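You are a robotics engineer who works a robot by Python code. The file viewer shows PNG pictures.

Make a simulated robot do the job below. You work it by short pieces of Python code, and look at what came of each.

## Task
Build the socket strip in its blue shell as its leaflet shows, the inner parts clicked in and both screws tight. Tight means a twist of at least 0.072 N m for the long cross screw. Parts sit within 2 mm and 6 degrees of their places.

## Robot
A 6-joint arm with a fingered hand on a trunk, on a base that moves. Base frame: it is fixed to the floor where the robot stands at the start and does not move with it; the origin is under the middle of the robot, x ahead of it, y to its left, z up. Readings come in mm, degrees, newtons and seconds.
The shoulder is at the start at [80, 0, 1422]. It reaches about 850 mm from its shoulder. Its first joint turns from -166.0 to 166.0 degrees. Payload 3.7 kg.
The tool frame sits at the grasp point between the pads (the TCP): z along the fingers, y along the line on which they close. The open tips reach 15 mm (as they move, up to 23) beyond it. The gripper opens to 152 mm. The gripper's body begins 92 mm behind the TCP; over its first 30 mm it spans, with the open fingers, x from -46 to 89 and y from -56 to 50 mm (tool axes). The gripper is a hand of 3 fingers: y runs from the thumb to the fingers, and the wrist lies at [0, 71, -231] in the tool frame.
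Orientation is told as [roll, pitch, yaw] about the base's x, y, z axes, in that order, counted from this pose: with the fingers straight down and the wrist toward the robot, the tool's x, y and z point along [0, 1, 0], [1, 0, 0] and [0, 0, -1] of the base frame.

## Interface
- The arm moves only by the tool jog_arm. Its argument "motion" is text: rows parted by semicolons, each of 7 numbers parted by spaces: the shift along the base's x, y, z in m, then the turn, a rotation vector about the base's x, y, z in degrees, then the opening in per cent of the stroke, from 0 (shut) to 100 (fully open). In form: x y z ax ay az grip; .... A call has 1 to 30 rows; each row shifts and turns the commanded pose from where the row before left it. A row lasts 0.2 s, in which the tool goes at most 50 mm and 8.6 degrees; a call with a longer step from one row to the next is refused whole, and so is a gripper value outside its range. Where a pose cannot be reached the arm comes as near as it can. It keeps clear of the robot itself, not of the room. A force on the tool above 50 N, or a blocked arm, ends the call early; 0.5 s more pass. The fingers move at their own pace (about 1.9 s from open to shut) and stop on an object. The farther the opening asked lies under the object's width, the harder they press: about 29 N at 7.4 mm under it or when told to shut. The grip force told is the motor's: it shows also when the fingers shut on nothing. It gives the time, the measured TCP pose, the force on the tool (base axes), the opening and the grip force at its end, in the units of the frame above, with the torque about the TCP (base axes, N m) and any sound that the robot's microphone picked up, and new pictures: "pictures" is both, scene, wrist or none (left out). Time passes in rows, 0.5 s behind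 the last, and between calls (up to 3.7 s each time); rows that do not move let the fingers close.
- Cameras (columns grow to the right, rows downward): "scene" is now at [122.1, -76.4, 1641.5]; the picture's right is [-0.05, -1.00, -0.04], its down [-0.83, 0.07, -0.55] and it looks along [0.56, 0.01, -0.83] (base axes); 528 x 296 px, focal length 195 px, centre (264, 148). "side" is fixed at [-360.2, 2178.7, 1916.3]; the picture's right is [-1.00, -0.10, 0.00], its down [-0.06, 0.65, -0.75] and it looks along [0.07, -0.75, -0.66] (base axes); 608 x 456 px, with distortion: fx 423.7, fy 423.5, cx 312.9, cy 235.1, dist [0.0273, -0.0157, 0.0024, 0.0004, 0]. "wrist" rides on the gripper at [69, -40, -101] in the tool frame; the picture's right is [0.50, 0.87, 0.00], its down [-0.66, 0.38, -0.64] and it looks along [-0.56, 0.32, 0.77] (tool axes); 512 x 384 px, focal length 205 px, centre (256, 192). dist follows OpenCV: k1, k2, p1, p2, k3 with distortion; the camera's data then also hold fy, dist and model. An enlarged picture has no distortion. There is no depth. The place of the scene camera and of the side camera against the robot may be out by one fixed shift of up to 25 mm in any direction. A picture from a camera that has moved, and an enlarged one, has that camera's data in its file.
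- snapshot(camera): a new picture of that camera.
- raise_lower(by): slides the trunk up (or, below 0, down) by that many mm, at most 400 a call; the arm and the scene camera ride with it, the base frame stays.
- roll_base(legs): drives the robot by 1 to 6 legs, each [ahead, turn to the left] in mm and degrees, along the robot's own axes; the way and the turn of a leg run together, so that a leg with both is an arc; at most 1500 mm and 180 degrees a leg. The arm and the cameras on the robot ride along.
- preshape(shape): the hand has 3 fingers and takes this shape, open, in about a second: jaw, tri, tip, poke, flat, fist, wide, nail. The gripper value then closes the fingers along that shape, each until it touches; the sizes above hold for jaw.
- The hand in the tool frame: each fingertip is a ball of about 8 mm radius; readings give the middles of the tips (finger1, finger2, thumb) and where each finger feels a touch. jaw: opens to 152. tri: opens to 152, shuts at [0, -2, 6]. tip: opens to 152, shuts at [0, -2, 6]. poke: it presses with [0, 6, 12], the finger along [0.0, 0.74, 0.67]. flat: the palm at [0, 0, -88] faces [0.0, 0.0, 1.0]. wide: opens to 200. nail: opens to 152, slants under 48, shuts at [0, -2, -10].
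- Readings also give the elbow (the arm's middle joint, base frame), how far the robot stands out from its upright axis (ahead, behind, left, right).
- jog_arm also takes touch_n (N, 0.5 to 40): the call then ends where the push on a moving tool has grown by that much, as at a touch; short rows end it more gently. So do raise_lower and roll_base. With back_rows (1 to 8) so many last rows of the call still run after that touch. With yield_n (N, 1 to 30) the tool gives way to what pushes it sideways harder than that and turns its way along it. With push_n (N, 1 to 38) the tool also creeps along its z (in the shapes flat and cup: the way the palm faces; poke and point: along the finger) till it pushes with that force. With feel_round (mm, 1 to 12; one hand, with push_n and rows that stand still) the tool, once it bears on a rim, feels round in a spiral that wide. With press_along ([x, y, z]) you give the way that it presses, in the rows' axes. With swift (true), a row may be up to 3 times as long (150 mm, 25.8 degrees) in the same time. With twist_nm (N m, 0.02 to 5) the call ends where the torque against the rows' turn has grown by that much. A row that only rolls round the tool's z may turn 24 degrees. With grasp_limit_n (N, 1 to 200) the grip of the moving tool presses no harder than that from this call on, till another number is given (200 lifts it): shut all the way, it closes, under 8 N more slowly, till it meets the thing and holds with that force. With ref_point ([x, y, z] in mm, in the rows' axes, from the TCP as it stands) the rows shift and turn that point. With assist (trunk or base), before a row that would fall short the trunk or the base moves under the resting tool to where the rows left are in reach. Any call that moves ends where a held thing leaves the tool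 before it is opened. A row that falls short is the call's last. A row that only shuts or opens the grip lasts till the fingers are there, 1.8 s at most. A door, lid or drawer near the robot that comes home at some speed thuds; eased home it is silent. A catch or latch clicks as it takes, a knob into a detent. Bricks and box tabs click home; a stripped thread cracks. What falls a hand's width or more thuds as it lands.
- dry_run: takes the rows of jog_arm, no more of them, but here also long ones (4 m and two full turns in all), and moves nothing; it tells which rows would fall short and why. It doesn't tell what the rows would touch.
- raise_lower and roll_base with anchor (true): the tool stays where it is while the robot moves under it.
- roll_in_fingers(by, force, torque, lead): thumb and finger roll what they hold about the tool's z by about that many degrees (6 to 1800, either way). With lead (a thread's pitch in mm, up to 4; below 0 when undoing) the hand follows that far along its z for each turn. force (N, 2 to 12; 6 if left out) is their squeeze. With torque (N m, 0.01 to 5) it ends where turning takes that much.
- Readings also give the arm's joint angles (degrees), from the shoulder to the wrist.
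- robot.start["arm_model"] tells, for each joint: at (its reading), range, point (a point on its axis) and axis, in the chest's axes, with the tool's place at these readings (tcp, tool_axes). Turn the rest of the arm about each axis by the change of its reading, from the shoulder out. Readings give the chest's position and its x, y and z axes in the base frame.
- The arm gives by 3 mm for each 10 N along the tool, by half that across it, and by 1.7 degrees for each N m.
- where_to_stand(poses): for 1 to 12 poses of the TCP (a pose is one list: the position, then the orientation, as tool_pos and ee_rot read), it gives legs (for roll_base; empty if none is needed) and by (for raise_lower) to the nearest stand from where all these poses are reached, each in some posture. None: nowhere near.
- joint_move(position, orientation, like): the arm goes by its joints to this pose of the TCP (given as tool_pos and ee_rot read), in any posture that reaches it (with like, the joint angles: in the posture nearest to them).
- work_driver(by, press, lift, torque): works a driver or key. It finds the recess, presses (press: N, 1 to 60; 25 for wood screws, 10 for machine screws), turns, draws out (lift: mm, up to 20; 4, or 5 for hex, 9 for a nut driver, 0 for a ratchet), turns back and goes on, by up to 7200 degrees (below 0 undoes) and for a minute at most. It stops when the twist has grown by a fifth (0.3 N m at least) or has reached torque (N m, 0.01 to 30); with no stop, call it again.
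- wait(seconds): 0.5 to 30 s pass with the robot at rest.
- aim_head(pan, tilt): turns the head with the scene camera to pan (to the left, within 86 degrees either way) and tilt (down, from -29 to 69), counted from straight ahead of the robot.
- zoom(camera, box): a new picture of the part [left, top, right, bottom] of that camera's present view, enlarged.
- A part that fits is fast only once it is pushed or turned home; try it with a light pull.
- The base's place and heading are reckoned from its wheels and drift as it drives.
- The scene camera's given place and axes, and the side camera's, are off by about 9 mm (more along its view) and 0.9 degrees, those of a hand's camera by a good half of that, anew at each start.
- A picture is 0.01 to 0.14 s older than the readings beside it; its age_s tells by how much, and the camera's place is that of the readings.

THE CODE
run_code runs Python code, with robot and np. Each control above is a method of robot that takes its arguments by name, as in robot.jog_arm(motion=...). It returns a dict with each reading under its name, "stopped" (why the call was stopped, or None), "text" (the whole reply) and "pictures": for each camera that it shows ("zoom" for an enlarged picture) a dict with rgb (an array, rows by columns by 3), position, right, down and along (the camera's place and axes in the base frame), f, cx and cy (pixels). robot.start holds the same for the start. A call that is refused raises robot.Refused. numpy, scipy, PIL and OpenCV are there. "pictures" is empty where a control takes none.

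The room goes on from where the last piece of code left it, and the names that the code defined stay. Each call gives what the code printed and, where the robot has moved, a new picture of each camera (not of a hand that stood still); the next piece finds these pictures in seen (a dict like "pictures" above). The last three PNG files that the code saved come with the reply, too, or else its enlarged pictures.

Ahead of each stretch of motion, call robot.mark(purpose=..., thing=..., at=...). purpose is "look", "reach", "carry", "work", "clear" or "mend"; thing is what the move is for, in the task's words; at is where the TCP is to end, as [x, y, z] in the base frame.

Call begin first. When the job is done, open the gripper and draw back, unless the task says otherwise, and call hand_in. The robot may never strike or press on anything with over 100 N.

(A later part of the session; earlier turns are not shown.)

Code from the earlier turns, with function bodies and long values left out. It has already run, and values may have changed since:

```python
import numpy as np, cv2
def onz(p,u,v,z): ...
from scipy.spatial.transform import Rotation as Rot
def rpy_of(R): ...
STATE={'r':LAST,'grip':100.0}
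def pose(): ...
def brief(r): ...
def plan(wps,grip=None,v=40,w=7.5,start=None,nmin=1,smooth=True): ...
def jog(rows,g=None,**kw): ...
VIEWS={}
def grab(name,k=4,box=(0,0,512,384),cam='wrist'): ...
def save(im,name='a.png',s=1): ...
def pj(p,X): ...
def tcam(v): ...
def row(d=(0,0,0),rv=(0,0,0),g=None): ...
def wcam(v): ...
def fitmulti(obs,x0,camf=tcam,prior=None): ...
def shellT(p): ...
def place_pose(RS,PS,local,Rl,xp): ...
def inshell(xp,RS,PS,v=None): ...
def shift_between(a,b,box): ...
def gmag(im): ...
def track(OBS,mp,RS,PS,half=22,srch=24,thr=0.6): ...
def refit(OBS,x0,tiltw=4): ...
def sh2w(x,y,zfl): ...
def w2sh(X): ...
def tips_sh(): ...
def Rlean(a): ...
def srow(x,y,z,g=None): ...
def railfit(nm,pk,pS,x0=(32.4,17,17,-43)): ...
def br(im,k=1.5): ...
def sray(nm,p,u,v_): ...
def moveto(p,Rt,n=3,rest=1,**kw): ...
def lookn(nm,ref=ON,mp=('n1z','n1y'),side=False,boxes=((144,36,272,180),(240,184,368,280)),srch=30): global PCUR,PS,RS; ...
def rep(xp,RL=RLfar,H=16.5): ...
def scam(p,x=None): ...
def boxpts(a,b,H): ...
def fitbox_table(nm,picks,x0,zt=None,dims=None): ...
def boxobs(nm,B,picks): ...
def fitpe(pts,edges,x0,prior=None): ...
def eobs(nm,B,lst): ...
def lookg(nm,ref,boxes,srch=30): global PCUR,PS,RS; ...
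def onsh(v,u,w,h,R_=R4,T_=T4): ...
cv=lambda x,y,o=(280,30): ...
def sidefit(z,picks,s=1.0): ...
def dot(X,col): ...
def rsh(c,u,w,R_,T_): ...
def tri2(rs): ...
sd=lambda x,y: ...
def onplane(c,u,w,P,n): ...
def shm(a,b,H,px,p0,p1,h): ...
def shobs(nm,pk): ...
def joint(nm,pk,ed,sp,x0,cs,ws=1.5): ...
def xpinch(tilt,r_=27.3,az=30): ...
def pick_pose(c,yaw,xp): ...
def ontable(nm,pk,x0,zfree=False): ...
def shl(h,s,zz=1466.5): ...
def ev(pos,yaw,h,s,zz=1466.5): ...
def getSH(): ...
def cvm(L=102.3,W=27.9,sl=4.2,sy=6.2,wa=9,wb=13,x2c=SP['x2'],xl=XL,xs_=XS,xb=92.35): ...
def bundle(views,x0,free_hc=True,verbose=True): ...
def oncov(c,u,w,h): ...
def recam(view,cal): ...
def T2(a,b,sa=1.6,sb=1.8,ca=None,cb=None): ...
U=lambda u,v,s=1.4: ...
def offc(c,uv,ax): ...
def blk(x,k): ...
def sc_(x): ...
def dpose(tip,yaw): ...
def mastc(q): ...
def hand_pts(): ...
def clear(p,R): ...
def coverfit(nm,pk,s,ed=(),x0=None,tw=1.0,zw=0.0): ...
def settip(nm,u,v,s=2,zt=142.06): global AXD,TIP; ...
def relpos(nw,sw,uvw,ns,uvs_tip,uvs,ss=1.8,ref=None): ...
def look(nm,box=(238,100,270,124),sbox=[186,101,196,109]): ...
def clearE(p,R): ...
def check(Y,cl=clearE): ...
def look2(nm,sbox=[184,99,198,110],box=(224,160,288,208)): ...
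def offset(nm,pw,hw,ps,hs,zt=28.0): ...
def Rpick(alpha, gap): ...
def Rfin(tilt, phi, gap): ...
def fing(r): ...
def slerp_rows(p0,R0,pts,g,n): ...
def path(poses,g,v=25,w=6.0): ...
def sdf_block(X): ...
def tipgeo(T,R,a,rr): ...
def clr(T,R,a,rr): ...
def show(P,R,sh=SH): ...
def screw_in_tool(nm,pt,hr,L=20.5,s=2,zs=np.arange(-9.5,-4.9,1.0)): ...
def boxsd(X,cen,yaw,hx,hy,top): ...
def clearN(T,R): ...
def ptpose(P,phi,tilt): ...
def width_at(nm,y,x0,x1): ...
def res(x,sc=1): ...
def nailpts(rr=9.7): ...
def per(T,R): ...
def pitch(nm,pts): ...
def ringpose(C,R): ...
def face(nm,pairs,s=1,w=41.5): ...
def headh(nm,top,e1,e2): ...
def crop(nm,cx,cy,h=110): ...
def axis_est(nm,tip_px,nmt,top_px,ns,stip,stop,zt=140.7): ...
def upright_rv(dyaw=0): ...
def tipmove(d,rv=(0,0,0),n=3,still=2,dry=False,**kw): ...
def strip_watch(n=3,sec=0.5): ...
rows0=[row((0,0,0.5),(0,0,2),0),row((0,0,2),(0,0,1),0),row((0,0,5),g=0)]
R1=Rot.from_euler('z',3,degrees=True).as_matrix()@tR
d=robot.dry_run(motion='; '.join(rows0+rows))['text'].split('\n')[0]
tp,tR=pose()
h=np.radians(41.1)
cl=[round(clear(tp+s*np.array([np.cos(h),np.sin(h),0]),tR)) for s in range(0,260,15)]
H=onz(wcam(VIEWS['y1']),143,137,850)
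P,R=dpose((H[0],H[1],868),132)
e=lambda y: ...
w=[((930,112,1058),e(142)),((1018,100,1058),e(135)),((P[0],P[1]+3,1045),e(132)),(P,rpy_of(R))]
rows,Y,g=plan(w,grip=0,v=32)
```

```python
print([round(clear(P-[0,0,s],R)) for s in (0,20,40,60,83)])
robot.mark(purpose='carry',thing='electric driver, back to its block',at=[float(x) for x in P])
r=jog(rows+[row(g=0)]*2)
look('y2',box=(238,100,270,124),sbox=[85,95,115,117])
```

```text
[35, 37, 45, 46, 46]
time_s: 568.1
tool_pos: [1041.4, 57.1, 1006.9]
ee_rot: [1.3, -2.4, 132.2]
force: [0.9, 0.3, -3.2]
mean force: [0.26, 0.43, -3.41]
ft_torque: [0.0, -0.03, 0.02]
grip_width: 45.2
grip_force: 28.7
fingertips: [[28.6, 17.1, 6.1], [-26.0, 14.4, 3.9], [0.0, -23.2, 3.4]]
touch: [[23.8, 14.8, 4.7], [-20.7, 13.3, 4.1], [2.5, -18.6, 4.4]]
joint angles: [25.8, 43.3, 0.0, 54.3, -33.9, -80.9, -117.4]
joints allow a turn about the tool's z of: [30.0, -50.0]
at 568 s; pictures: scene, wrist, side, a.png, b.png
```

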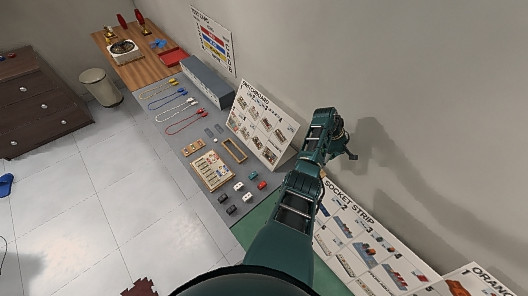

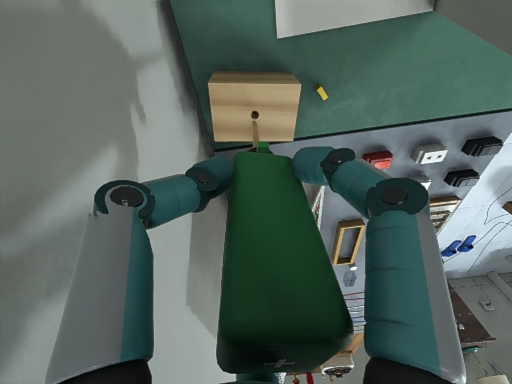

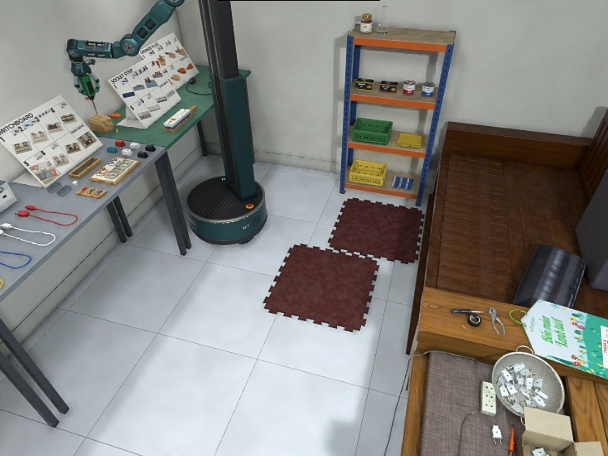

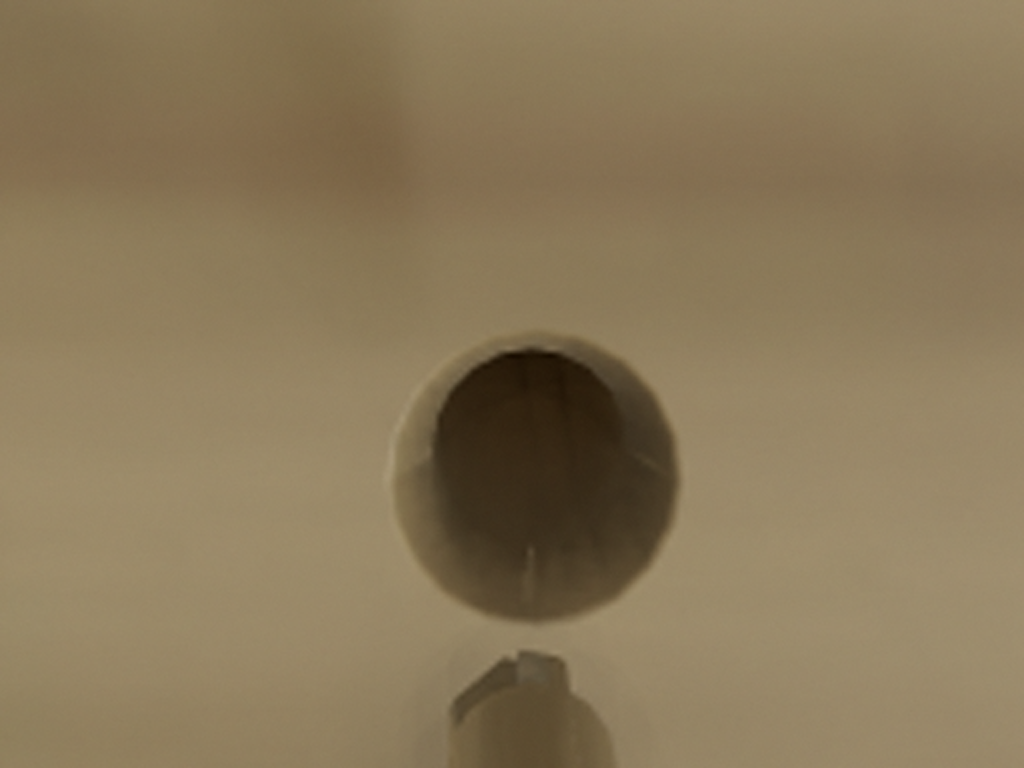

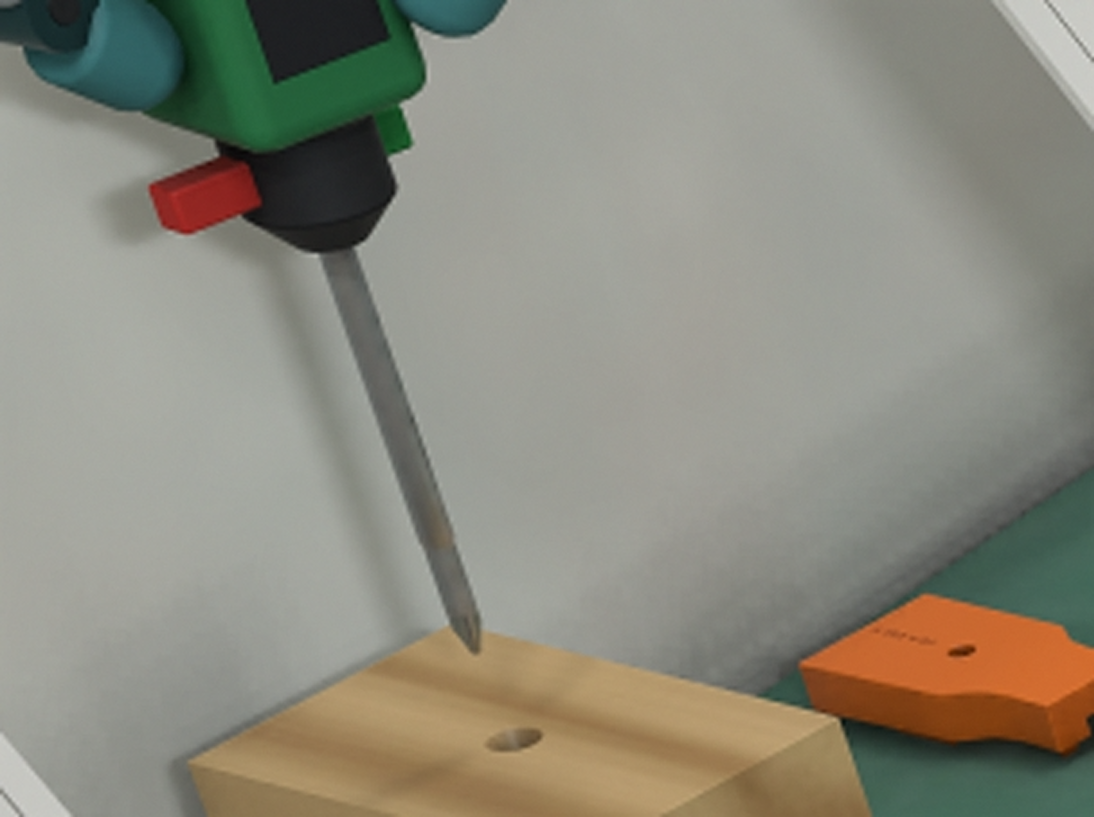

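```python
TIP=onz(tcam(VIEWS['y2']),*U(526,670,2),140.7);print(TIP)
X,dd,c=relpos('y2',2,(535,476),'y2s',(476,654),(514,739))
tp,tR=pose();T=tp+tR@TIP
print('vertical in side view',np.array(pj(c,T+[0,0,80]))*1.8,np.array(pj(c,T))*1.8)
v=grab('y2t',8,(250,336,314,384));save(v['rgb'],'a.png',2)
z=robot.zoom(camera='side',box=[62,68,122,113])['pictures']['zoom'];VIEWS['y2ms']=z;save(z['rgb'],'b.png',1.8)
```

```text
[ -7.71   2.39 140.7 ]
target [1037.8   66.   848. ] [0.1, 0.1] minus tip [ -1.33  -0.25 -18.3 ]
vertical in side view [339.37 270.64] [476.32 653.67]
at 568 s; pictures: a.png, b.png
```

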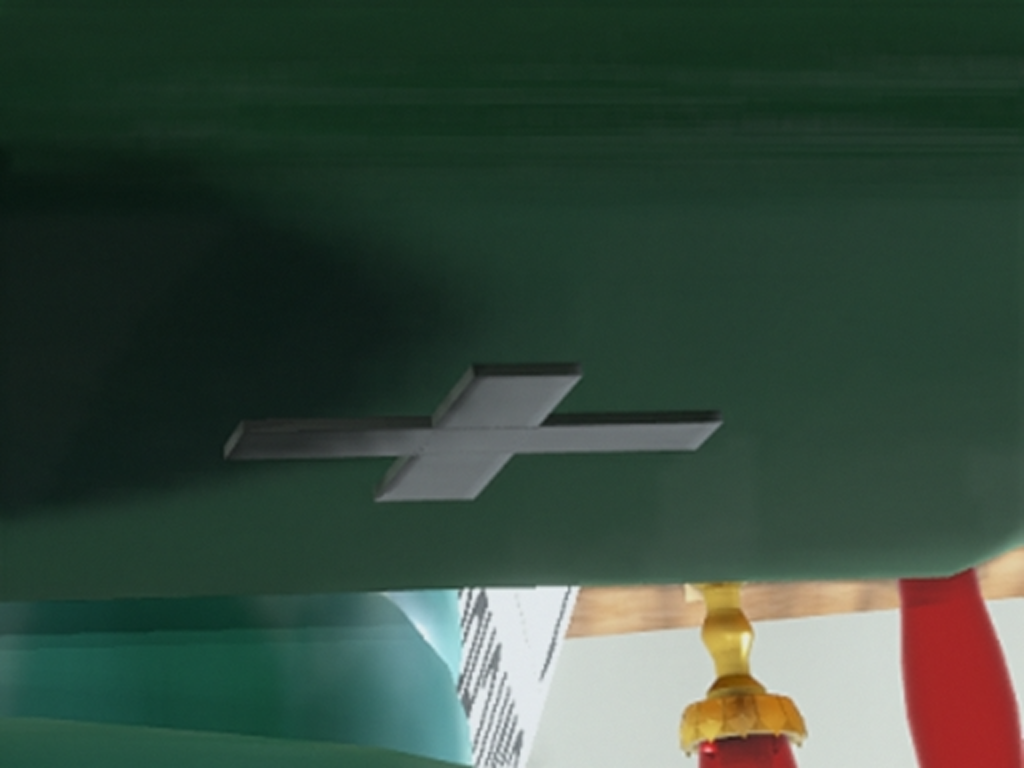

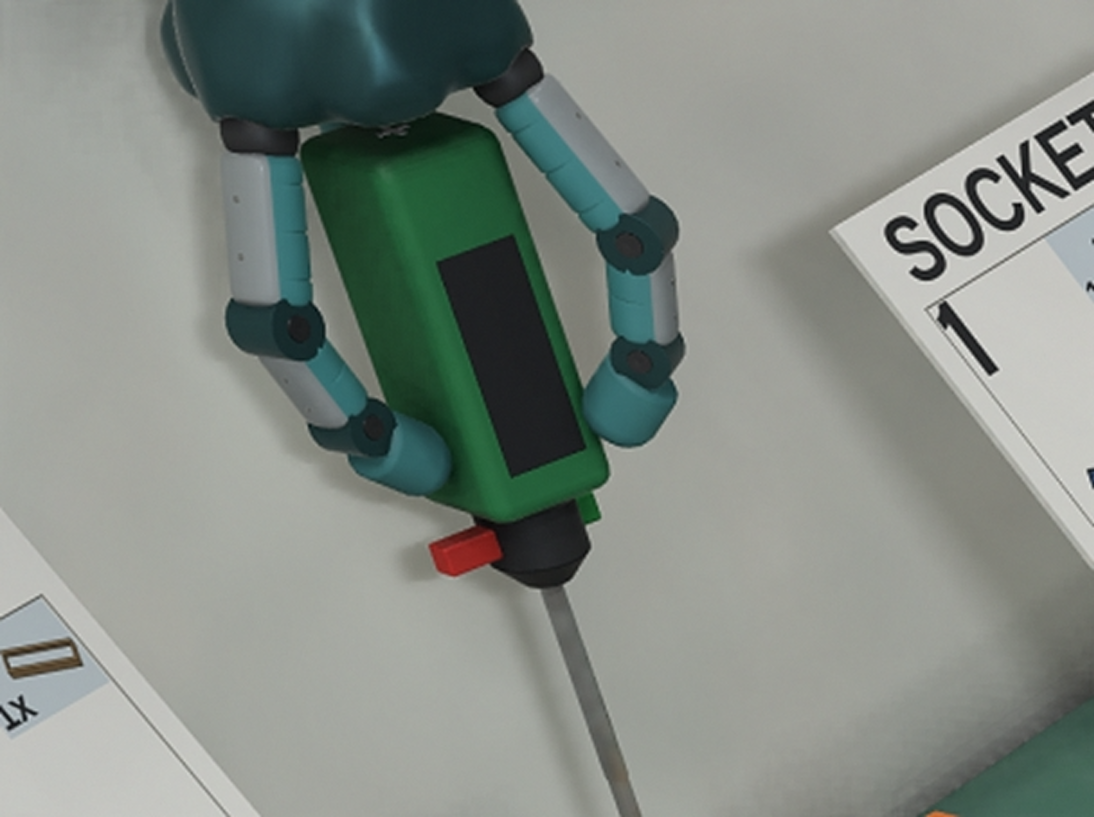

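```python
r=tipmove(dd+[0,0,0.5],(0,0.4,0),4)
look('y3',box=(240,110,272,134),sbox=[85,100,115,122])
```

```text
time_s: 569.9
tool_pos: [1040.7, 57.4, 990.2]
ee_rot: [2.1, -2.4, 132.0]
force: [0.3, 0.4, -3.1]
mean force: [-0.08, 0.07, -3.04]
ft_torque: [-0.01, -0.01, -0.01]
grip_width: 44.8
grip_force: 28.8
fingertips: [[28.6, 17.1, 6.1], [-26.0, 14.4, 3.9], [0.0, -23.2, 3.4]]
touch: [[24.3, 15.2, 4.4], [-20.9, 13.1, 4.0], [1.4, -18.7, 3.6]]
joint angles: [25.6, 43.8, 0.0, 49.5, -34.5, -77.9, -115.2]
joints allow a turn about the tool's z of: [20.0, -50.0]
at 570 s; pictures: scene, wrist, side, a.png, b.png
```

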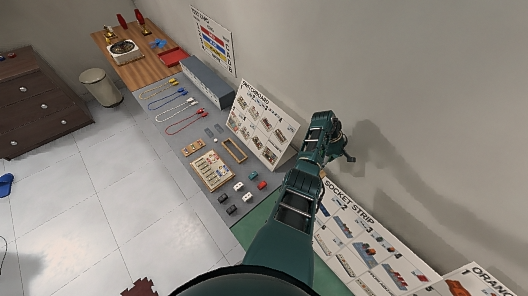

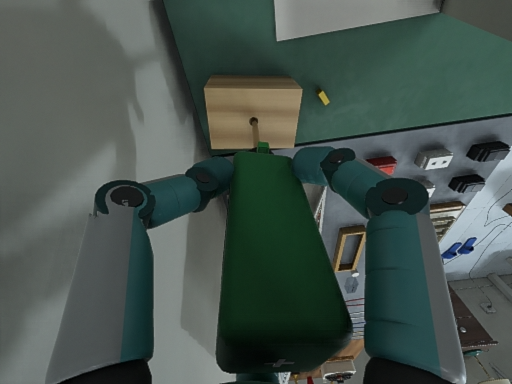

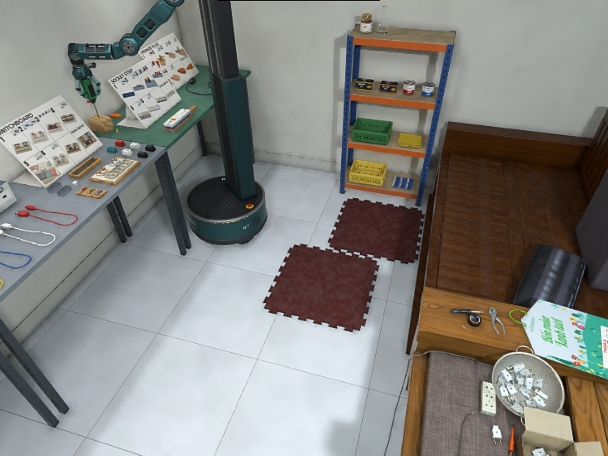

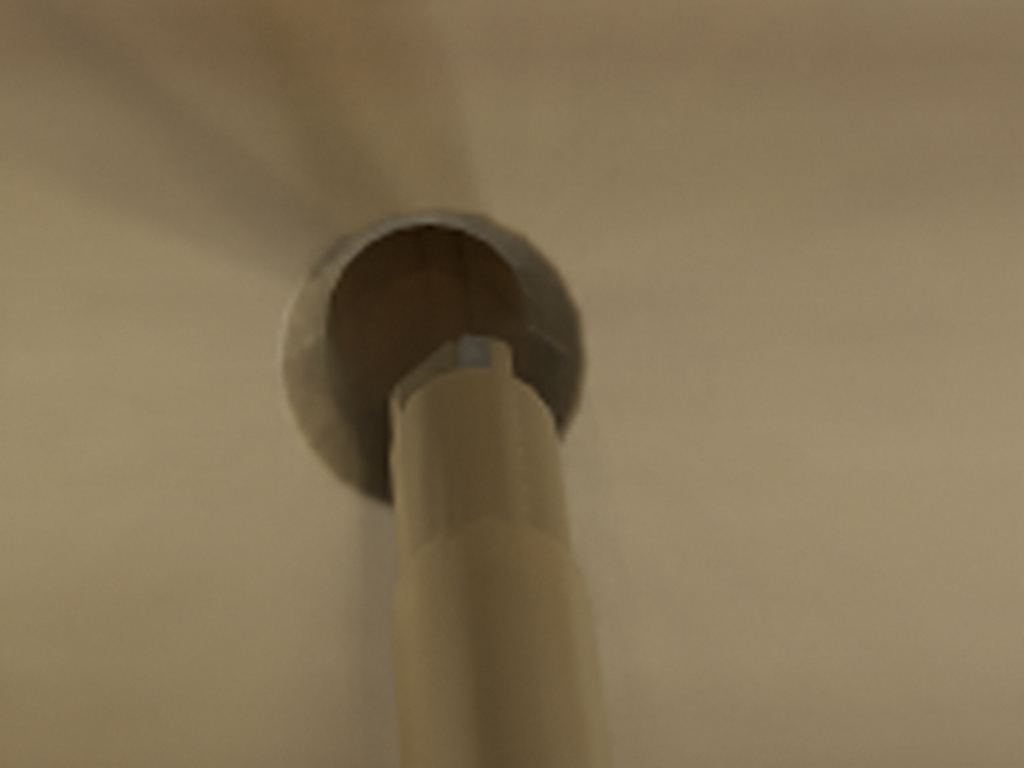

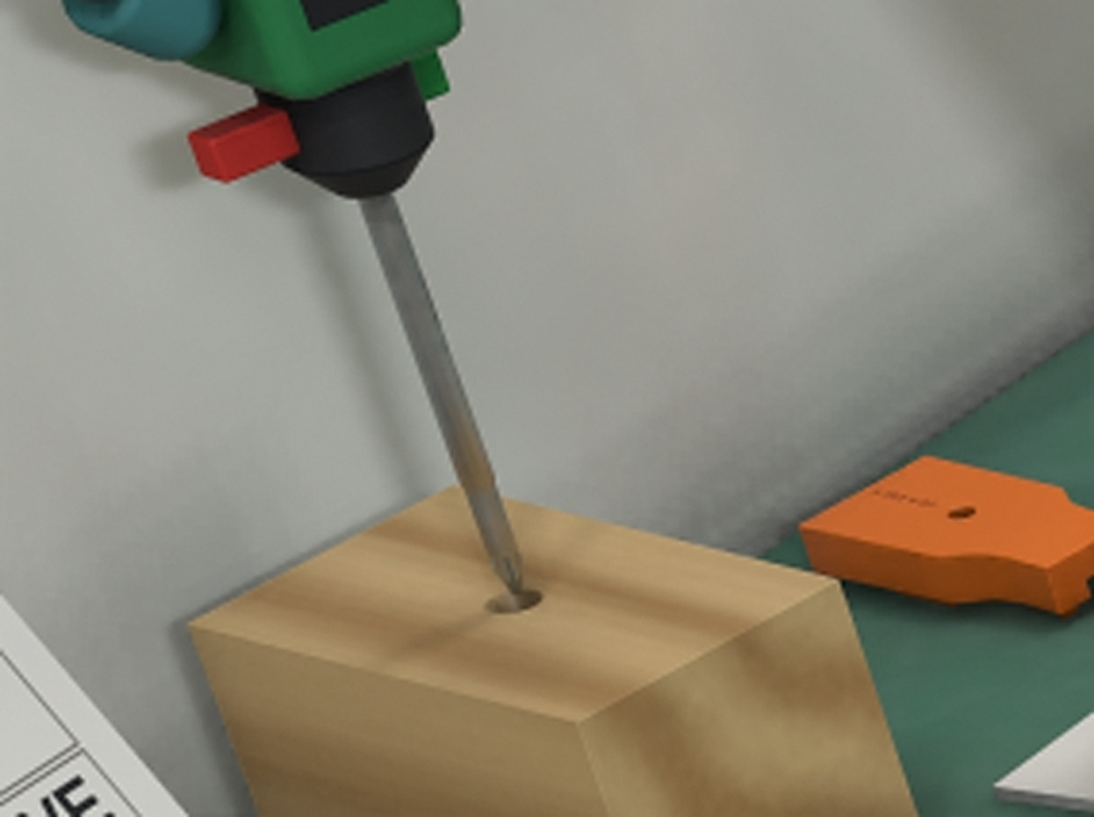

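```python
TIP=onz(tcam(VIEWS['y3']),*U(467,356,2),140.7)
X,dd,c=relpos('y3',2,(433,359),'y3s',(519,597),(514,601))
rows=[row((dd[0]/2,dd[1]/2,-1.5),g=0)]*2+[row((0,0,-2.5),g=0)]*9
r=jog(rows,touch_n=6)
look('y4',box=(240,110,272,134),sbox=[85,100,115,122])
```

```text
target [1038.3   65.6  848.6] [0.0, 0.0] minus tip [ 1.31  0.04 -0.9 ]
time_s: 572.7
tool_pos: [1042.3, 57.1, 964.4]
ee_rot: [2.1, -2.4, 132.0]
force: [-0.6, 0.3, -2.7]
ft_torque: [0.02, 0.04, 0.0]
grip_width: 45.4
grip_force: 29.6
fingertips: [[28.6, 17.1, 6.1], [-26.0, 14.4, 3.9], [0.0, -23.2, 3.4]]
touch: [[23.6, 14.9, 4.2], [-20.4, 12.8, 3.7], [2.0, -19.4, 4.4]]
joint angles: [25.7, 45.6, 0.0, 40.4, -35.7, -71.8, -110.8]
joints allow a turn about the tool's z of: [10.0, -50.0]
at 573 s; pictures: scene, wrist, side, a.png, b.png
```

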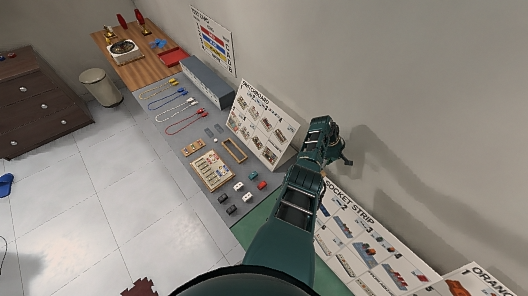

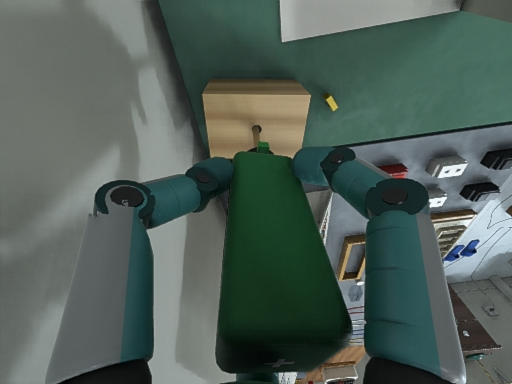

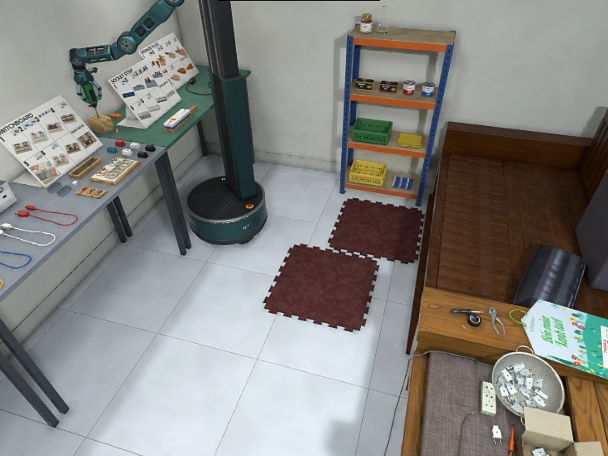

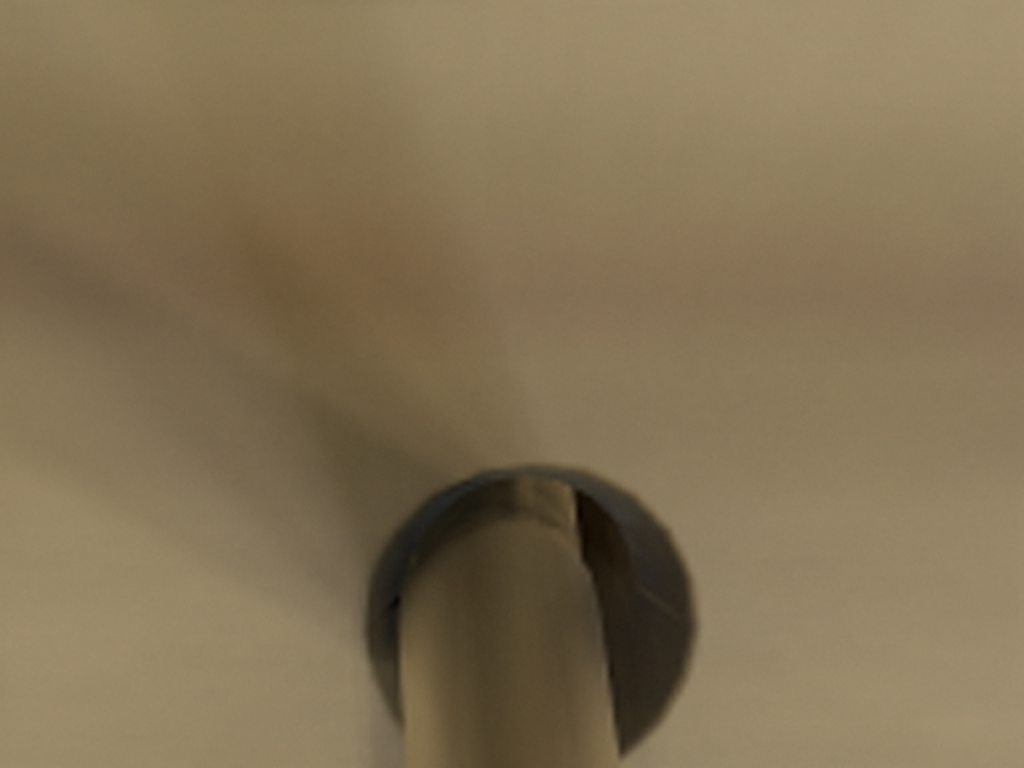

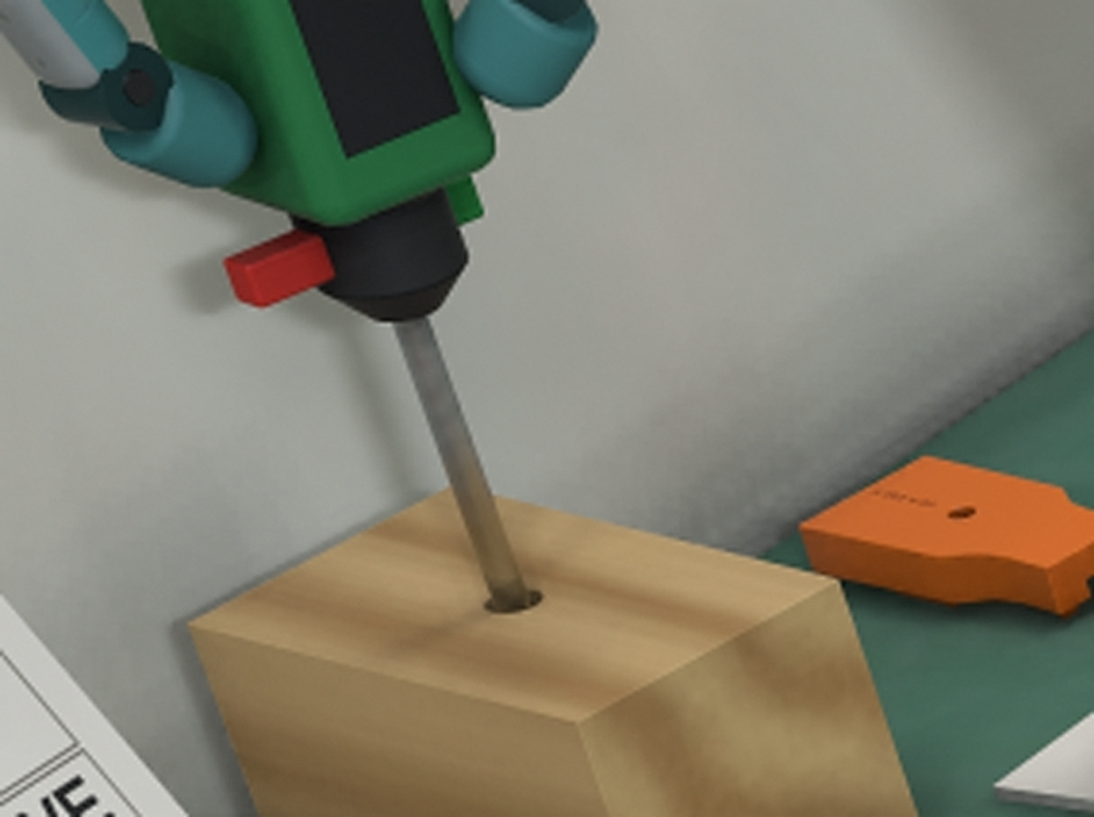

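```python
robot.mark(purpose='carry',thing='electric driver, down into its block',at=[1041.5,57,925])
rows=[row((-0.35,0,-3.5),g=0)]*2+[row((0,0,-4),g=0)]*6+[row((0,0,-2),g=0)]
r=jog(rows,touch_n=5)
if not r['stopped']:
    r=jog([row((0,0,-1),g=0)]*11,touch_n=2.5)
look('y5',box=(240,120,272,144),sbox=[80,92,120,122])
```

```text
time_s: 575.0
tool_pos: [1042.2, 55.8, 932.9]
ee_rot: [1.9, -2.5, 131.9]
force: [0.2, 1.0, -3.3]
ft_torque: [0.06, -0.01, 0.02]
grip_width: 45.5
grip_force: 29.3
fingertips: [[28.6, 17.1, 6.1], [-26.0, 14.4, 3.9], [0.0, -23.2, 3.4]]
touch: [[24.4, 15.1, 5.5], [-21.7, 12.8, 4.7], [2.0, -18.6, 4.1]]
joint angles: [25.8, 49.9, 0.0, 24.2, -38.6, -62.2, -103.1]
joints allow a turn about the tool's z of: [0.0, -50.0]
time_s: 577.7
tool_pos: [1040.1, 56.4, 924.1]
ee_rot: [1.6, -2.7, 132.0]
force: [0.8, 0.9, 0.1]
ft_torque: [0.05, 0.01, 0.0]
grip_width: 45.5
grip_force: 28.4
fingertips: [[28.6, 17.1, 6.1], [-26.0, 14.4, 3.9], [0.0, -23.2, 3.4]]
touch: [[24.2, 14.9, 4.1], [-20.9, 12.9, 4.0], [2.9, -19.2, 4.2]]
joint angles: [26.0, 52.8, 0.0, 16.1, -40.2, -58.0, -99.4]
joints allow a turn about the tool's z of: [0.0, -50.0]
stopped in row 11: the force on the tool changed by as much as was asked; the commanded pose now lies on the row's line, as far along as the tool got
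at 578 s; pictures: scene, wrist, side, a.png, b.png
```

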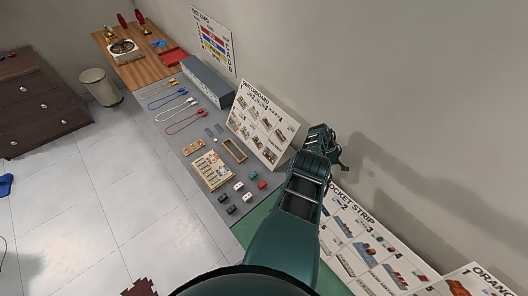

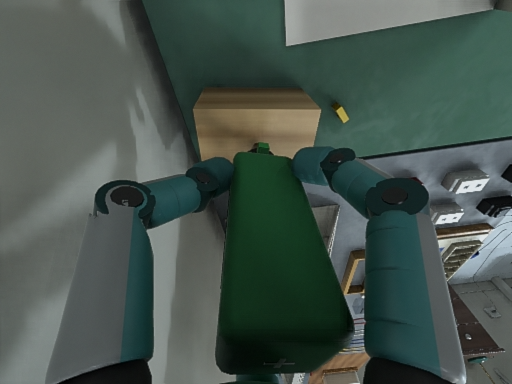

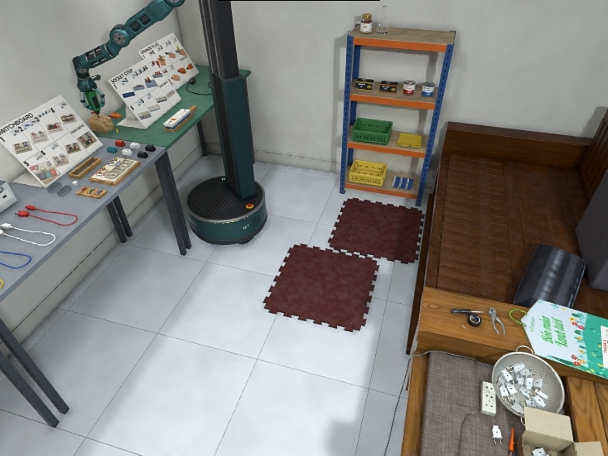

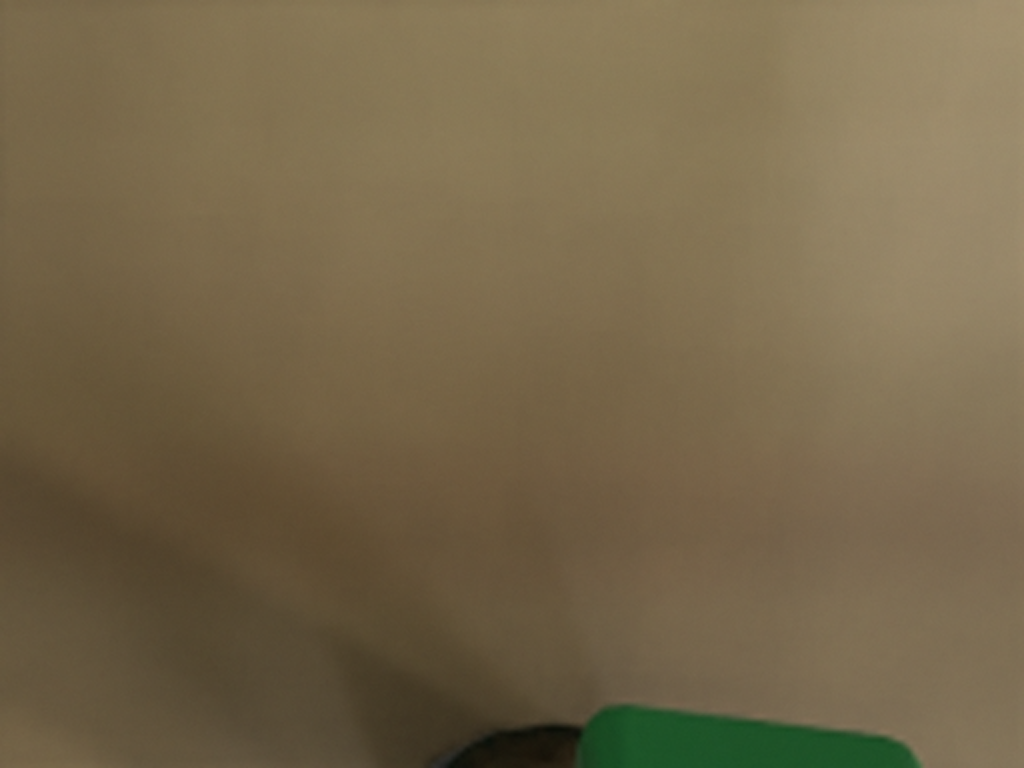

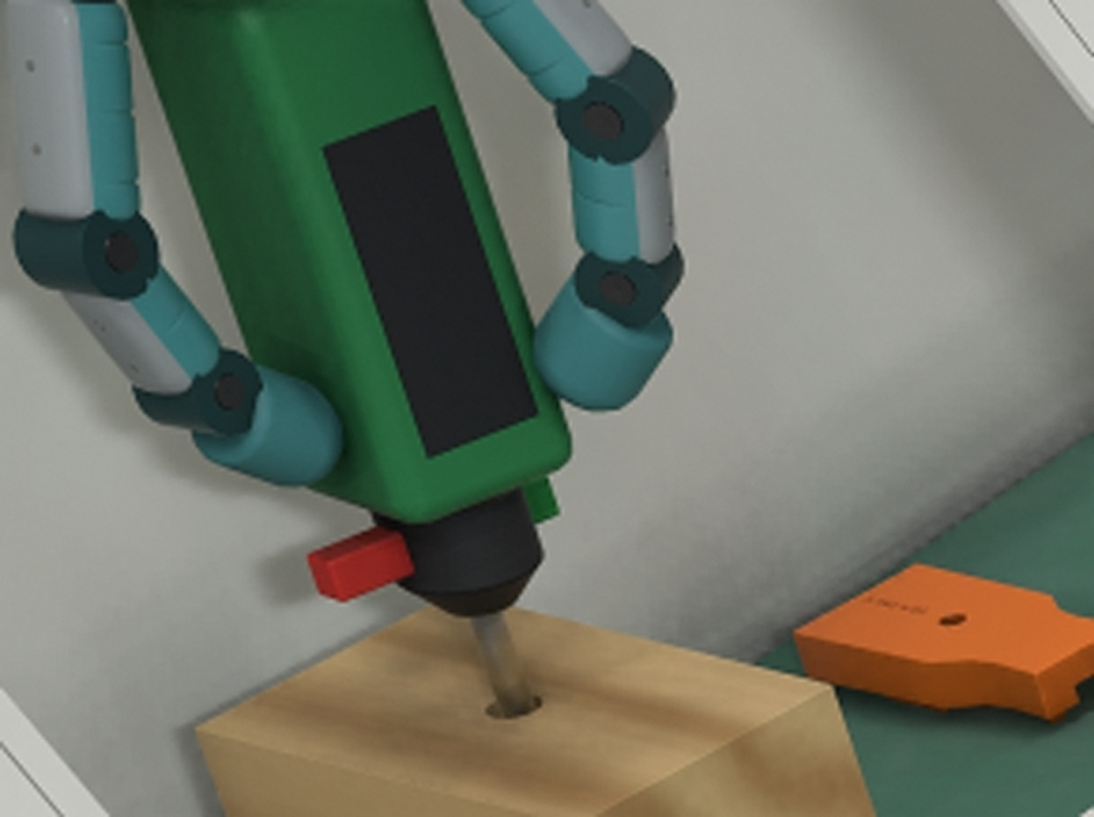

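```python
tp,tR=pose();e0=rpy_of(tR)
w=[((tp[0],tp[1],1050),e0),((1010,85,1068),(0,0,132)),((935,115,1075),(0,0,135)),((870,110,1075),(0,0,140))]
rows,Y,g=plan(w,grip=46,v=30);check(Y,clearE)
for y in Y[:8]: print(y.round(1))
print(robot.dry_run(motion='; '.join([row(g=46)]+rows))['text'].split('\n')[0])
```

```text
[1040.   56.  924.  132.] [ 26.  53.  15. -41. -58. -99.] m -5 mast 358 leaf 45
[1040.   56.  939.  132.] [  26.   47.   31.  -37.  -66. -106.] m 11 mast 339 leaf 45
[1040.   56.  967.  132.] [  26.   44.   44.  -35.  -73. -112.] m 24 mast 329 leaf 45
[1040.   56.  996.  132.] [  26.   43.   52.  -34.  -79. -116.] m 32 mast 326 leaf 35
[1040.   56. 1025.  132.] [  26.   44.   58.  -33.  -85. -120.] m 30 mast 327 leaf 38
[1035.   61. 1050.  132.] [  25.   43.   64.  -34.  -89. -122.] m 26 mast 326 leaf 45
[1018.   77. 1063.  132.] [  22.   40.   73.  -36.  -94. -123.] m 21 mast 320 leaf 51
[ 995.   91. 1069.  133.] [  20.   37.   81.  -37.  -98. -124.] m 17 mast 310 leaf 59
[ 968.  102. 1072.  134.] [  17.   33.   88.  -38. -102. -125.] m 13 mast 298 leaf 67
[ 941.  111. 1074.  135.] [  15.   30.   94.  -39. -105. -126.] m 10 mast 285 leaf 65
[ 913.  113. 1075.  137.] [  13.   26.  102.  -40. -108. -128.] m 7 mast 268 leaf 63
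[ 884.  111. 1075.  139.] [  11.   22.  109.  -40. -110. -131.] m 5 mast 248 leaf 66
[ 870.  110. 1075.  140.] [  10.   20.  112.  -40. -111. -132.] m 4 mast 238 leaf 71
[1040.1   56.4  924.1    1.6   -2.7  132. ]
[1040.1   56.4  938.5    1.6   -2.7  132. ]
[1040.1   56.4  967.4    1.6   -2.7  132. ]
[1040.1   56.4  996.2    1.6   -2.7  132. ]
[1040.1   56.4 1025.1    1.6   -2.7  132. ]
[1035.3   61.  1049.6    1.3   -2.3  132. ]
[1018.1   76.9 1062.8    0.5   -0.8  132. ]
[ 994.8   91.  1069.4    0.    -0.   132.6]
every row is in reach
at 578 s; pictures: scene, wrist, side
```

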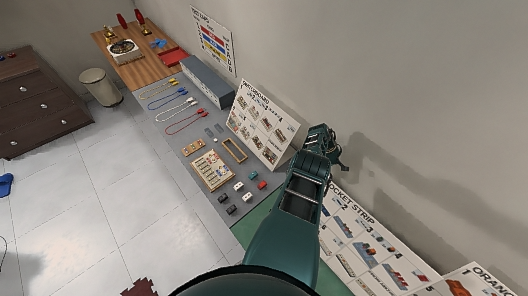

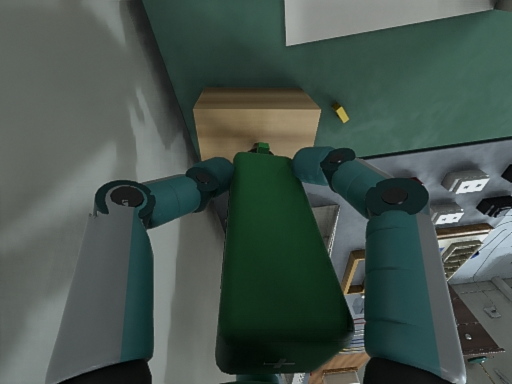

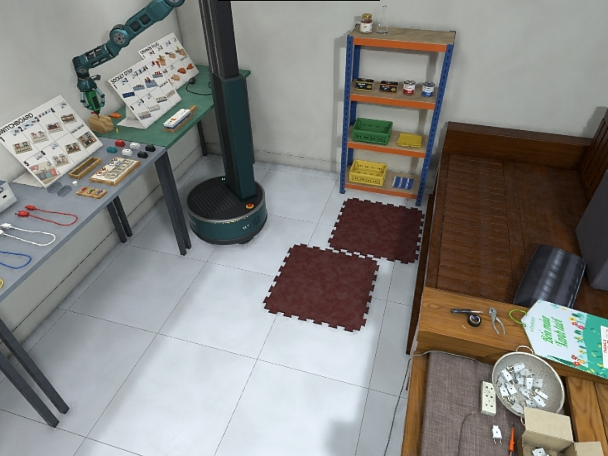

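```python
robot.mark(purpose='clear',thing='electric driver, left standing in its block',at=[890,115,1070])
r=jog([row(g=46),row(g=46)])
z=robot.zoom(camera='side',box=[65,75,125,120])['pictures']['zoom'];save(z['rgb'],'b.png',1.8)
```

```text
time_s: 579.3
tool_pos: [1039.8, 55.4, 923.0]
ee_rot: [1.7, -2.7, 132.0]
force: [0.0, 0.3, 0.5]
mean force: [0.35, 0.53, 0.84]
ft_torque: [0.0, 0.0, -0.01]
grip_width: 70.8
grip_force: 0.1
fingertips: [[38.1, 21.3, 7.0], [-38.3, 21.9, 6.0], [0.4, -43.2, 5.7]]
joint angles: [26.0, 52.7, 0.0, 15.8, -40.3, -57.8, -99.3]
joints allow a turn about the tool's z of: [0.0, -50.0]
at 579 s; pictures: scene, wrist, side, b.png
```

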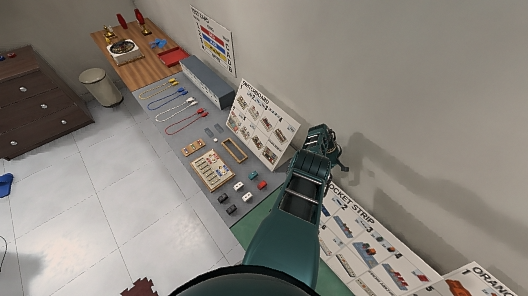

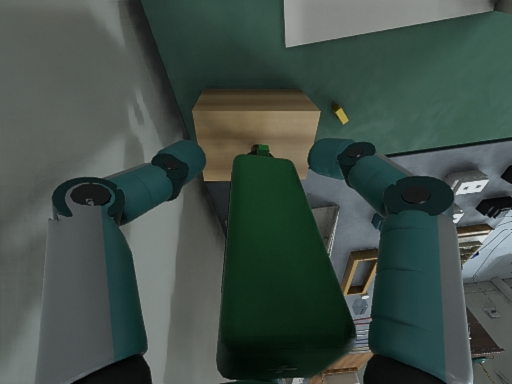

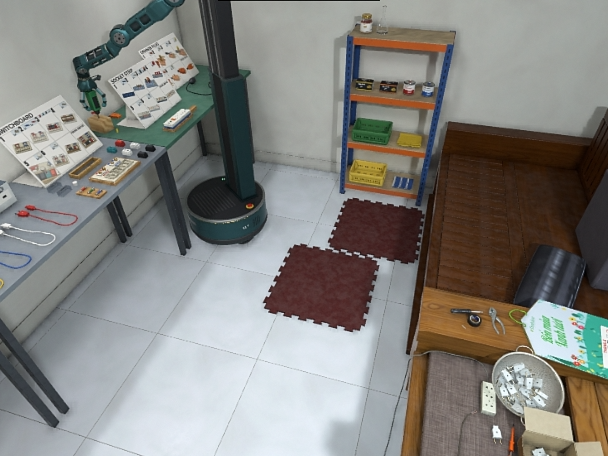

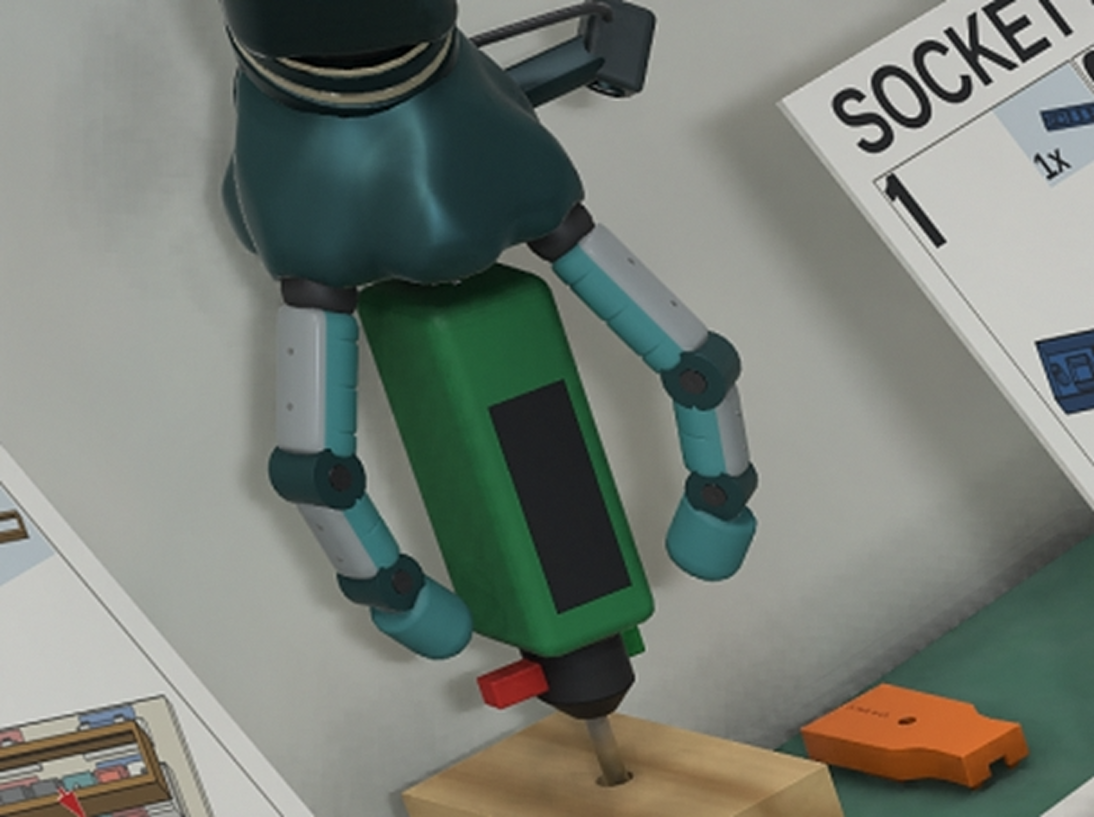

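```python
tp,tR=pose();e0=rpy_of(tR)
w=[((tp[0],tp[1],1052),e0),((1010,85,1068),(0,0,134)),((935,118,1072),(0,0,142)),((880,118,1070),(0,0,150))]
rows,Y,g=plan(w,grip=46,v=30)
rows=[' '.join(x.split()[:-1]+['%.1f'%gg]) for x,gg in zip(rows,[46]*(len(rows)-4)+[55,65,75,80])]
check(Y[5:],clearE)
d=robot.dry_run(motion='; '.join(rows))['text'].split('\n')[0];print(d)
if d.startswith('every row'):
    robot.mark(purpose='clear',thing='hand, away from the driver and the socket strip',at=[880,118,1070])
    r=jog(rows)
    z=robot.zoom(camera='side',box=[70,50,210,155])['pictures']['zoom'];save(z['rgb'],'a.png',2)
    z=robot.zoom(camera='side',box=[158,100,202,133])['pictures']['zoom'];save(z['rgb'],'b.png',2)
```

```text
[1037.   58. 1047.  132.] [  25.   43.   63.  -34.  -89. -122.] m 26 mast 326 leaf 44
[1022.   73. 1061.  133.] [  23.   41.   72.  -35.  -93. -124.] m 22 mast 320 leaf 48
[1001.   89. 1068.  135.] [  20.   37.   80.  -36.  -96. -125.] m 19 mast 310 leaf 56
[ 975.  100. 1070.  138.] [  18.   33.   87.  -36.  -99. -128.] m 16 mast 297 leaf 64
[ 949.  112. 1071.  140.] [  16.   30.   94.  -36. -101. -130.] m 14 mast 284 leaf 70
[ 922.  118. 1071.  144.] [  13.   26.  101.  -36. -103. -133.] m 12 mast 268 leaf 70
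[ 894.  118. 1071.  148.] [  12.   22.  108.  -35. -104. -136.] m 11 mast 247 leaf 72
[ 880.  118. 1070.  150.] [  11.   20.  111.  -35. -105. -138.] m 10 mast 236 leaf 75
every row is in reach
time_s: 582.3
tool_pos: [880.7, 118.6, 1070.3]
ee_rot: [0.0, 0.1, 150.2]
force: [0.5, -0.3, -0.1]
ft_torque: [0.02, 0.02, 0.0]
grip_width: 116.5
grip_force: 0.0
fingertips: [[60.2, 33.6, 6.5], [-59.9, 34.1, 6.6], [-0.1, -69.0, 7.0]]
joint angles: [11.1, 19.7, 0.0, 111.7, -35.0, -105.0, -138.0]
joints allow a turn about the tool's z of: [20.0, -40.0]
at 582 s; pictures: scene, wrist, side, a.png, b.png
```

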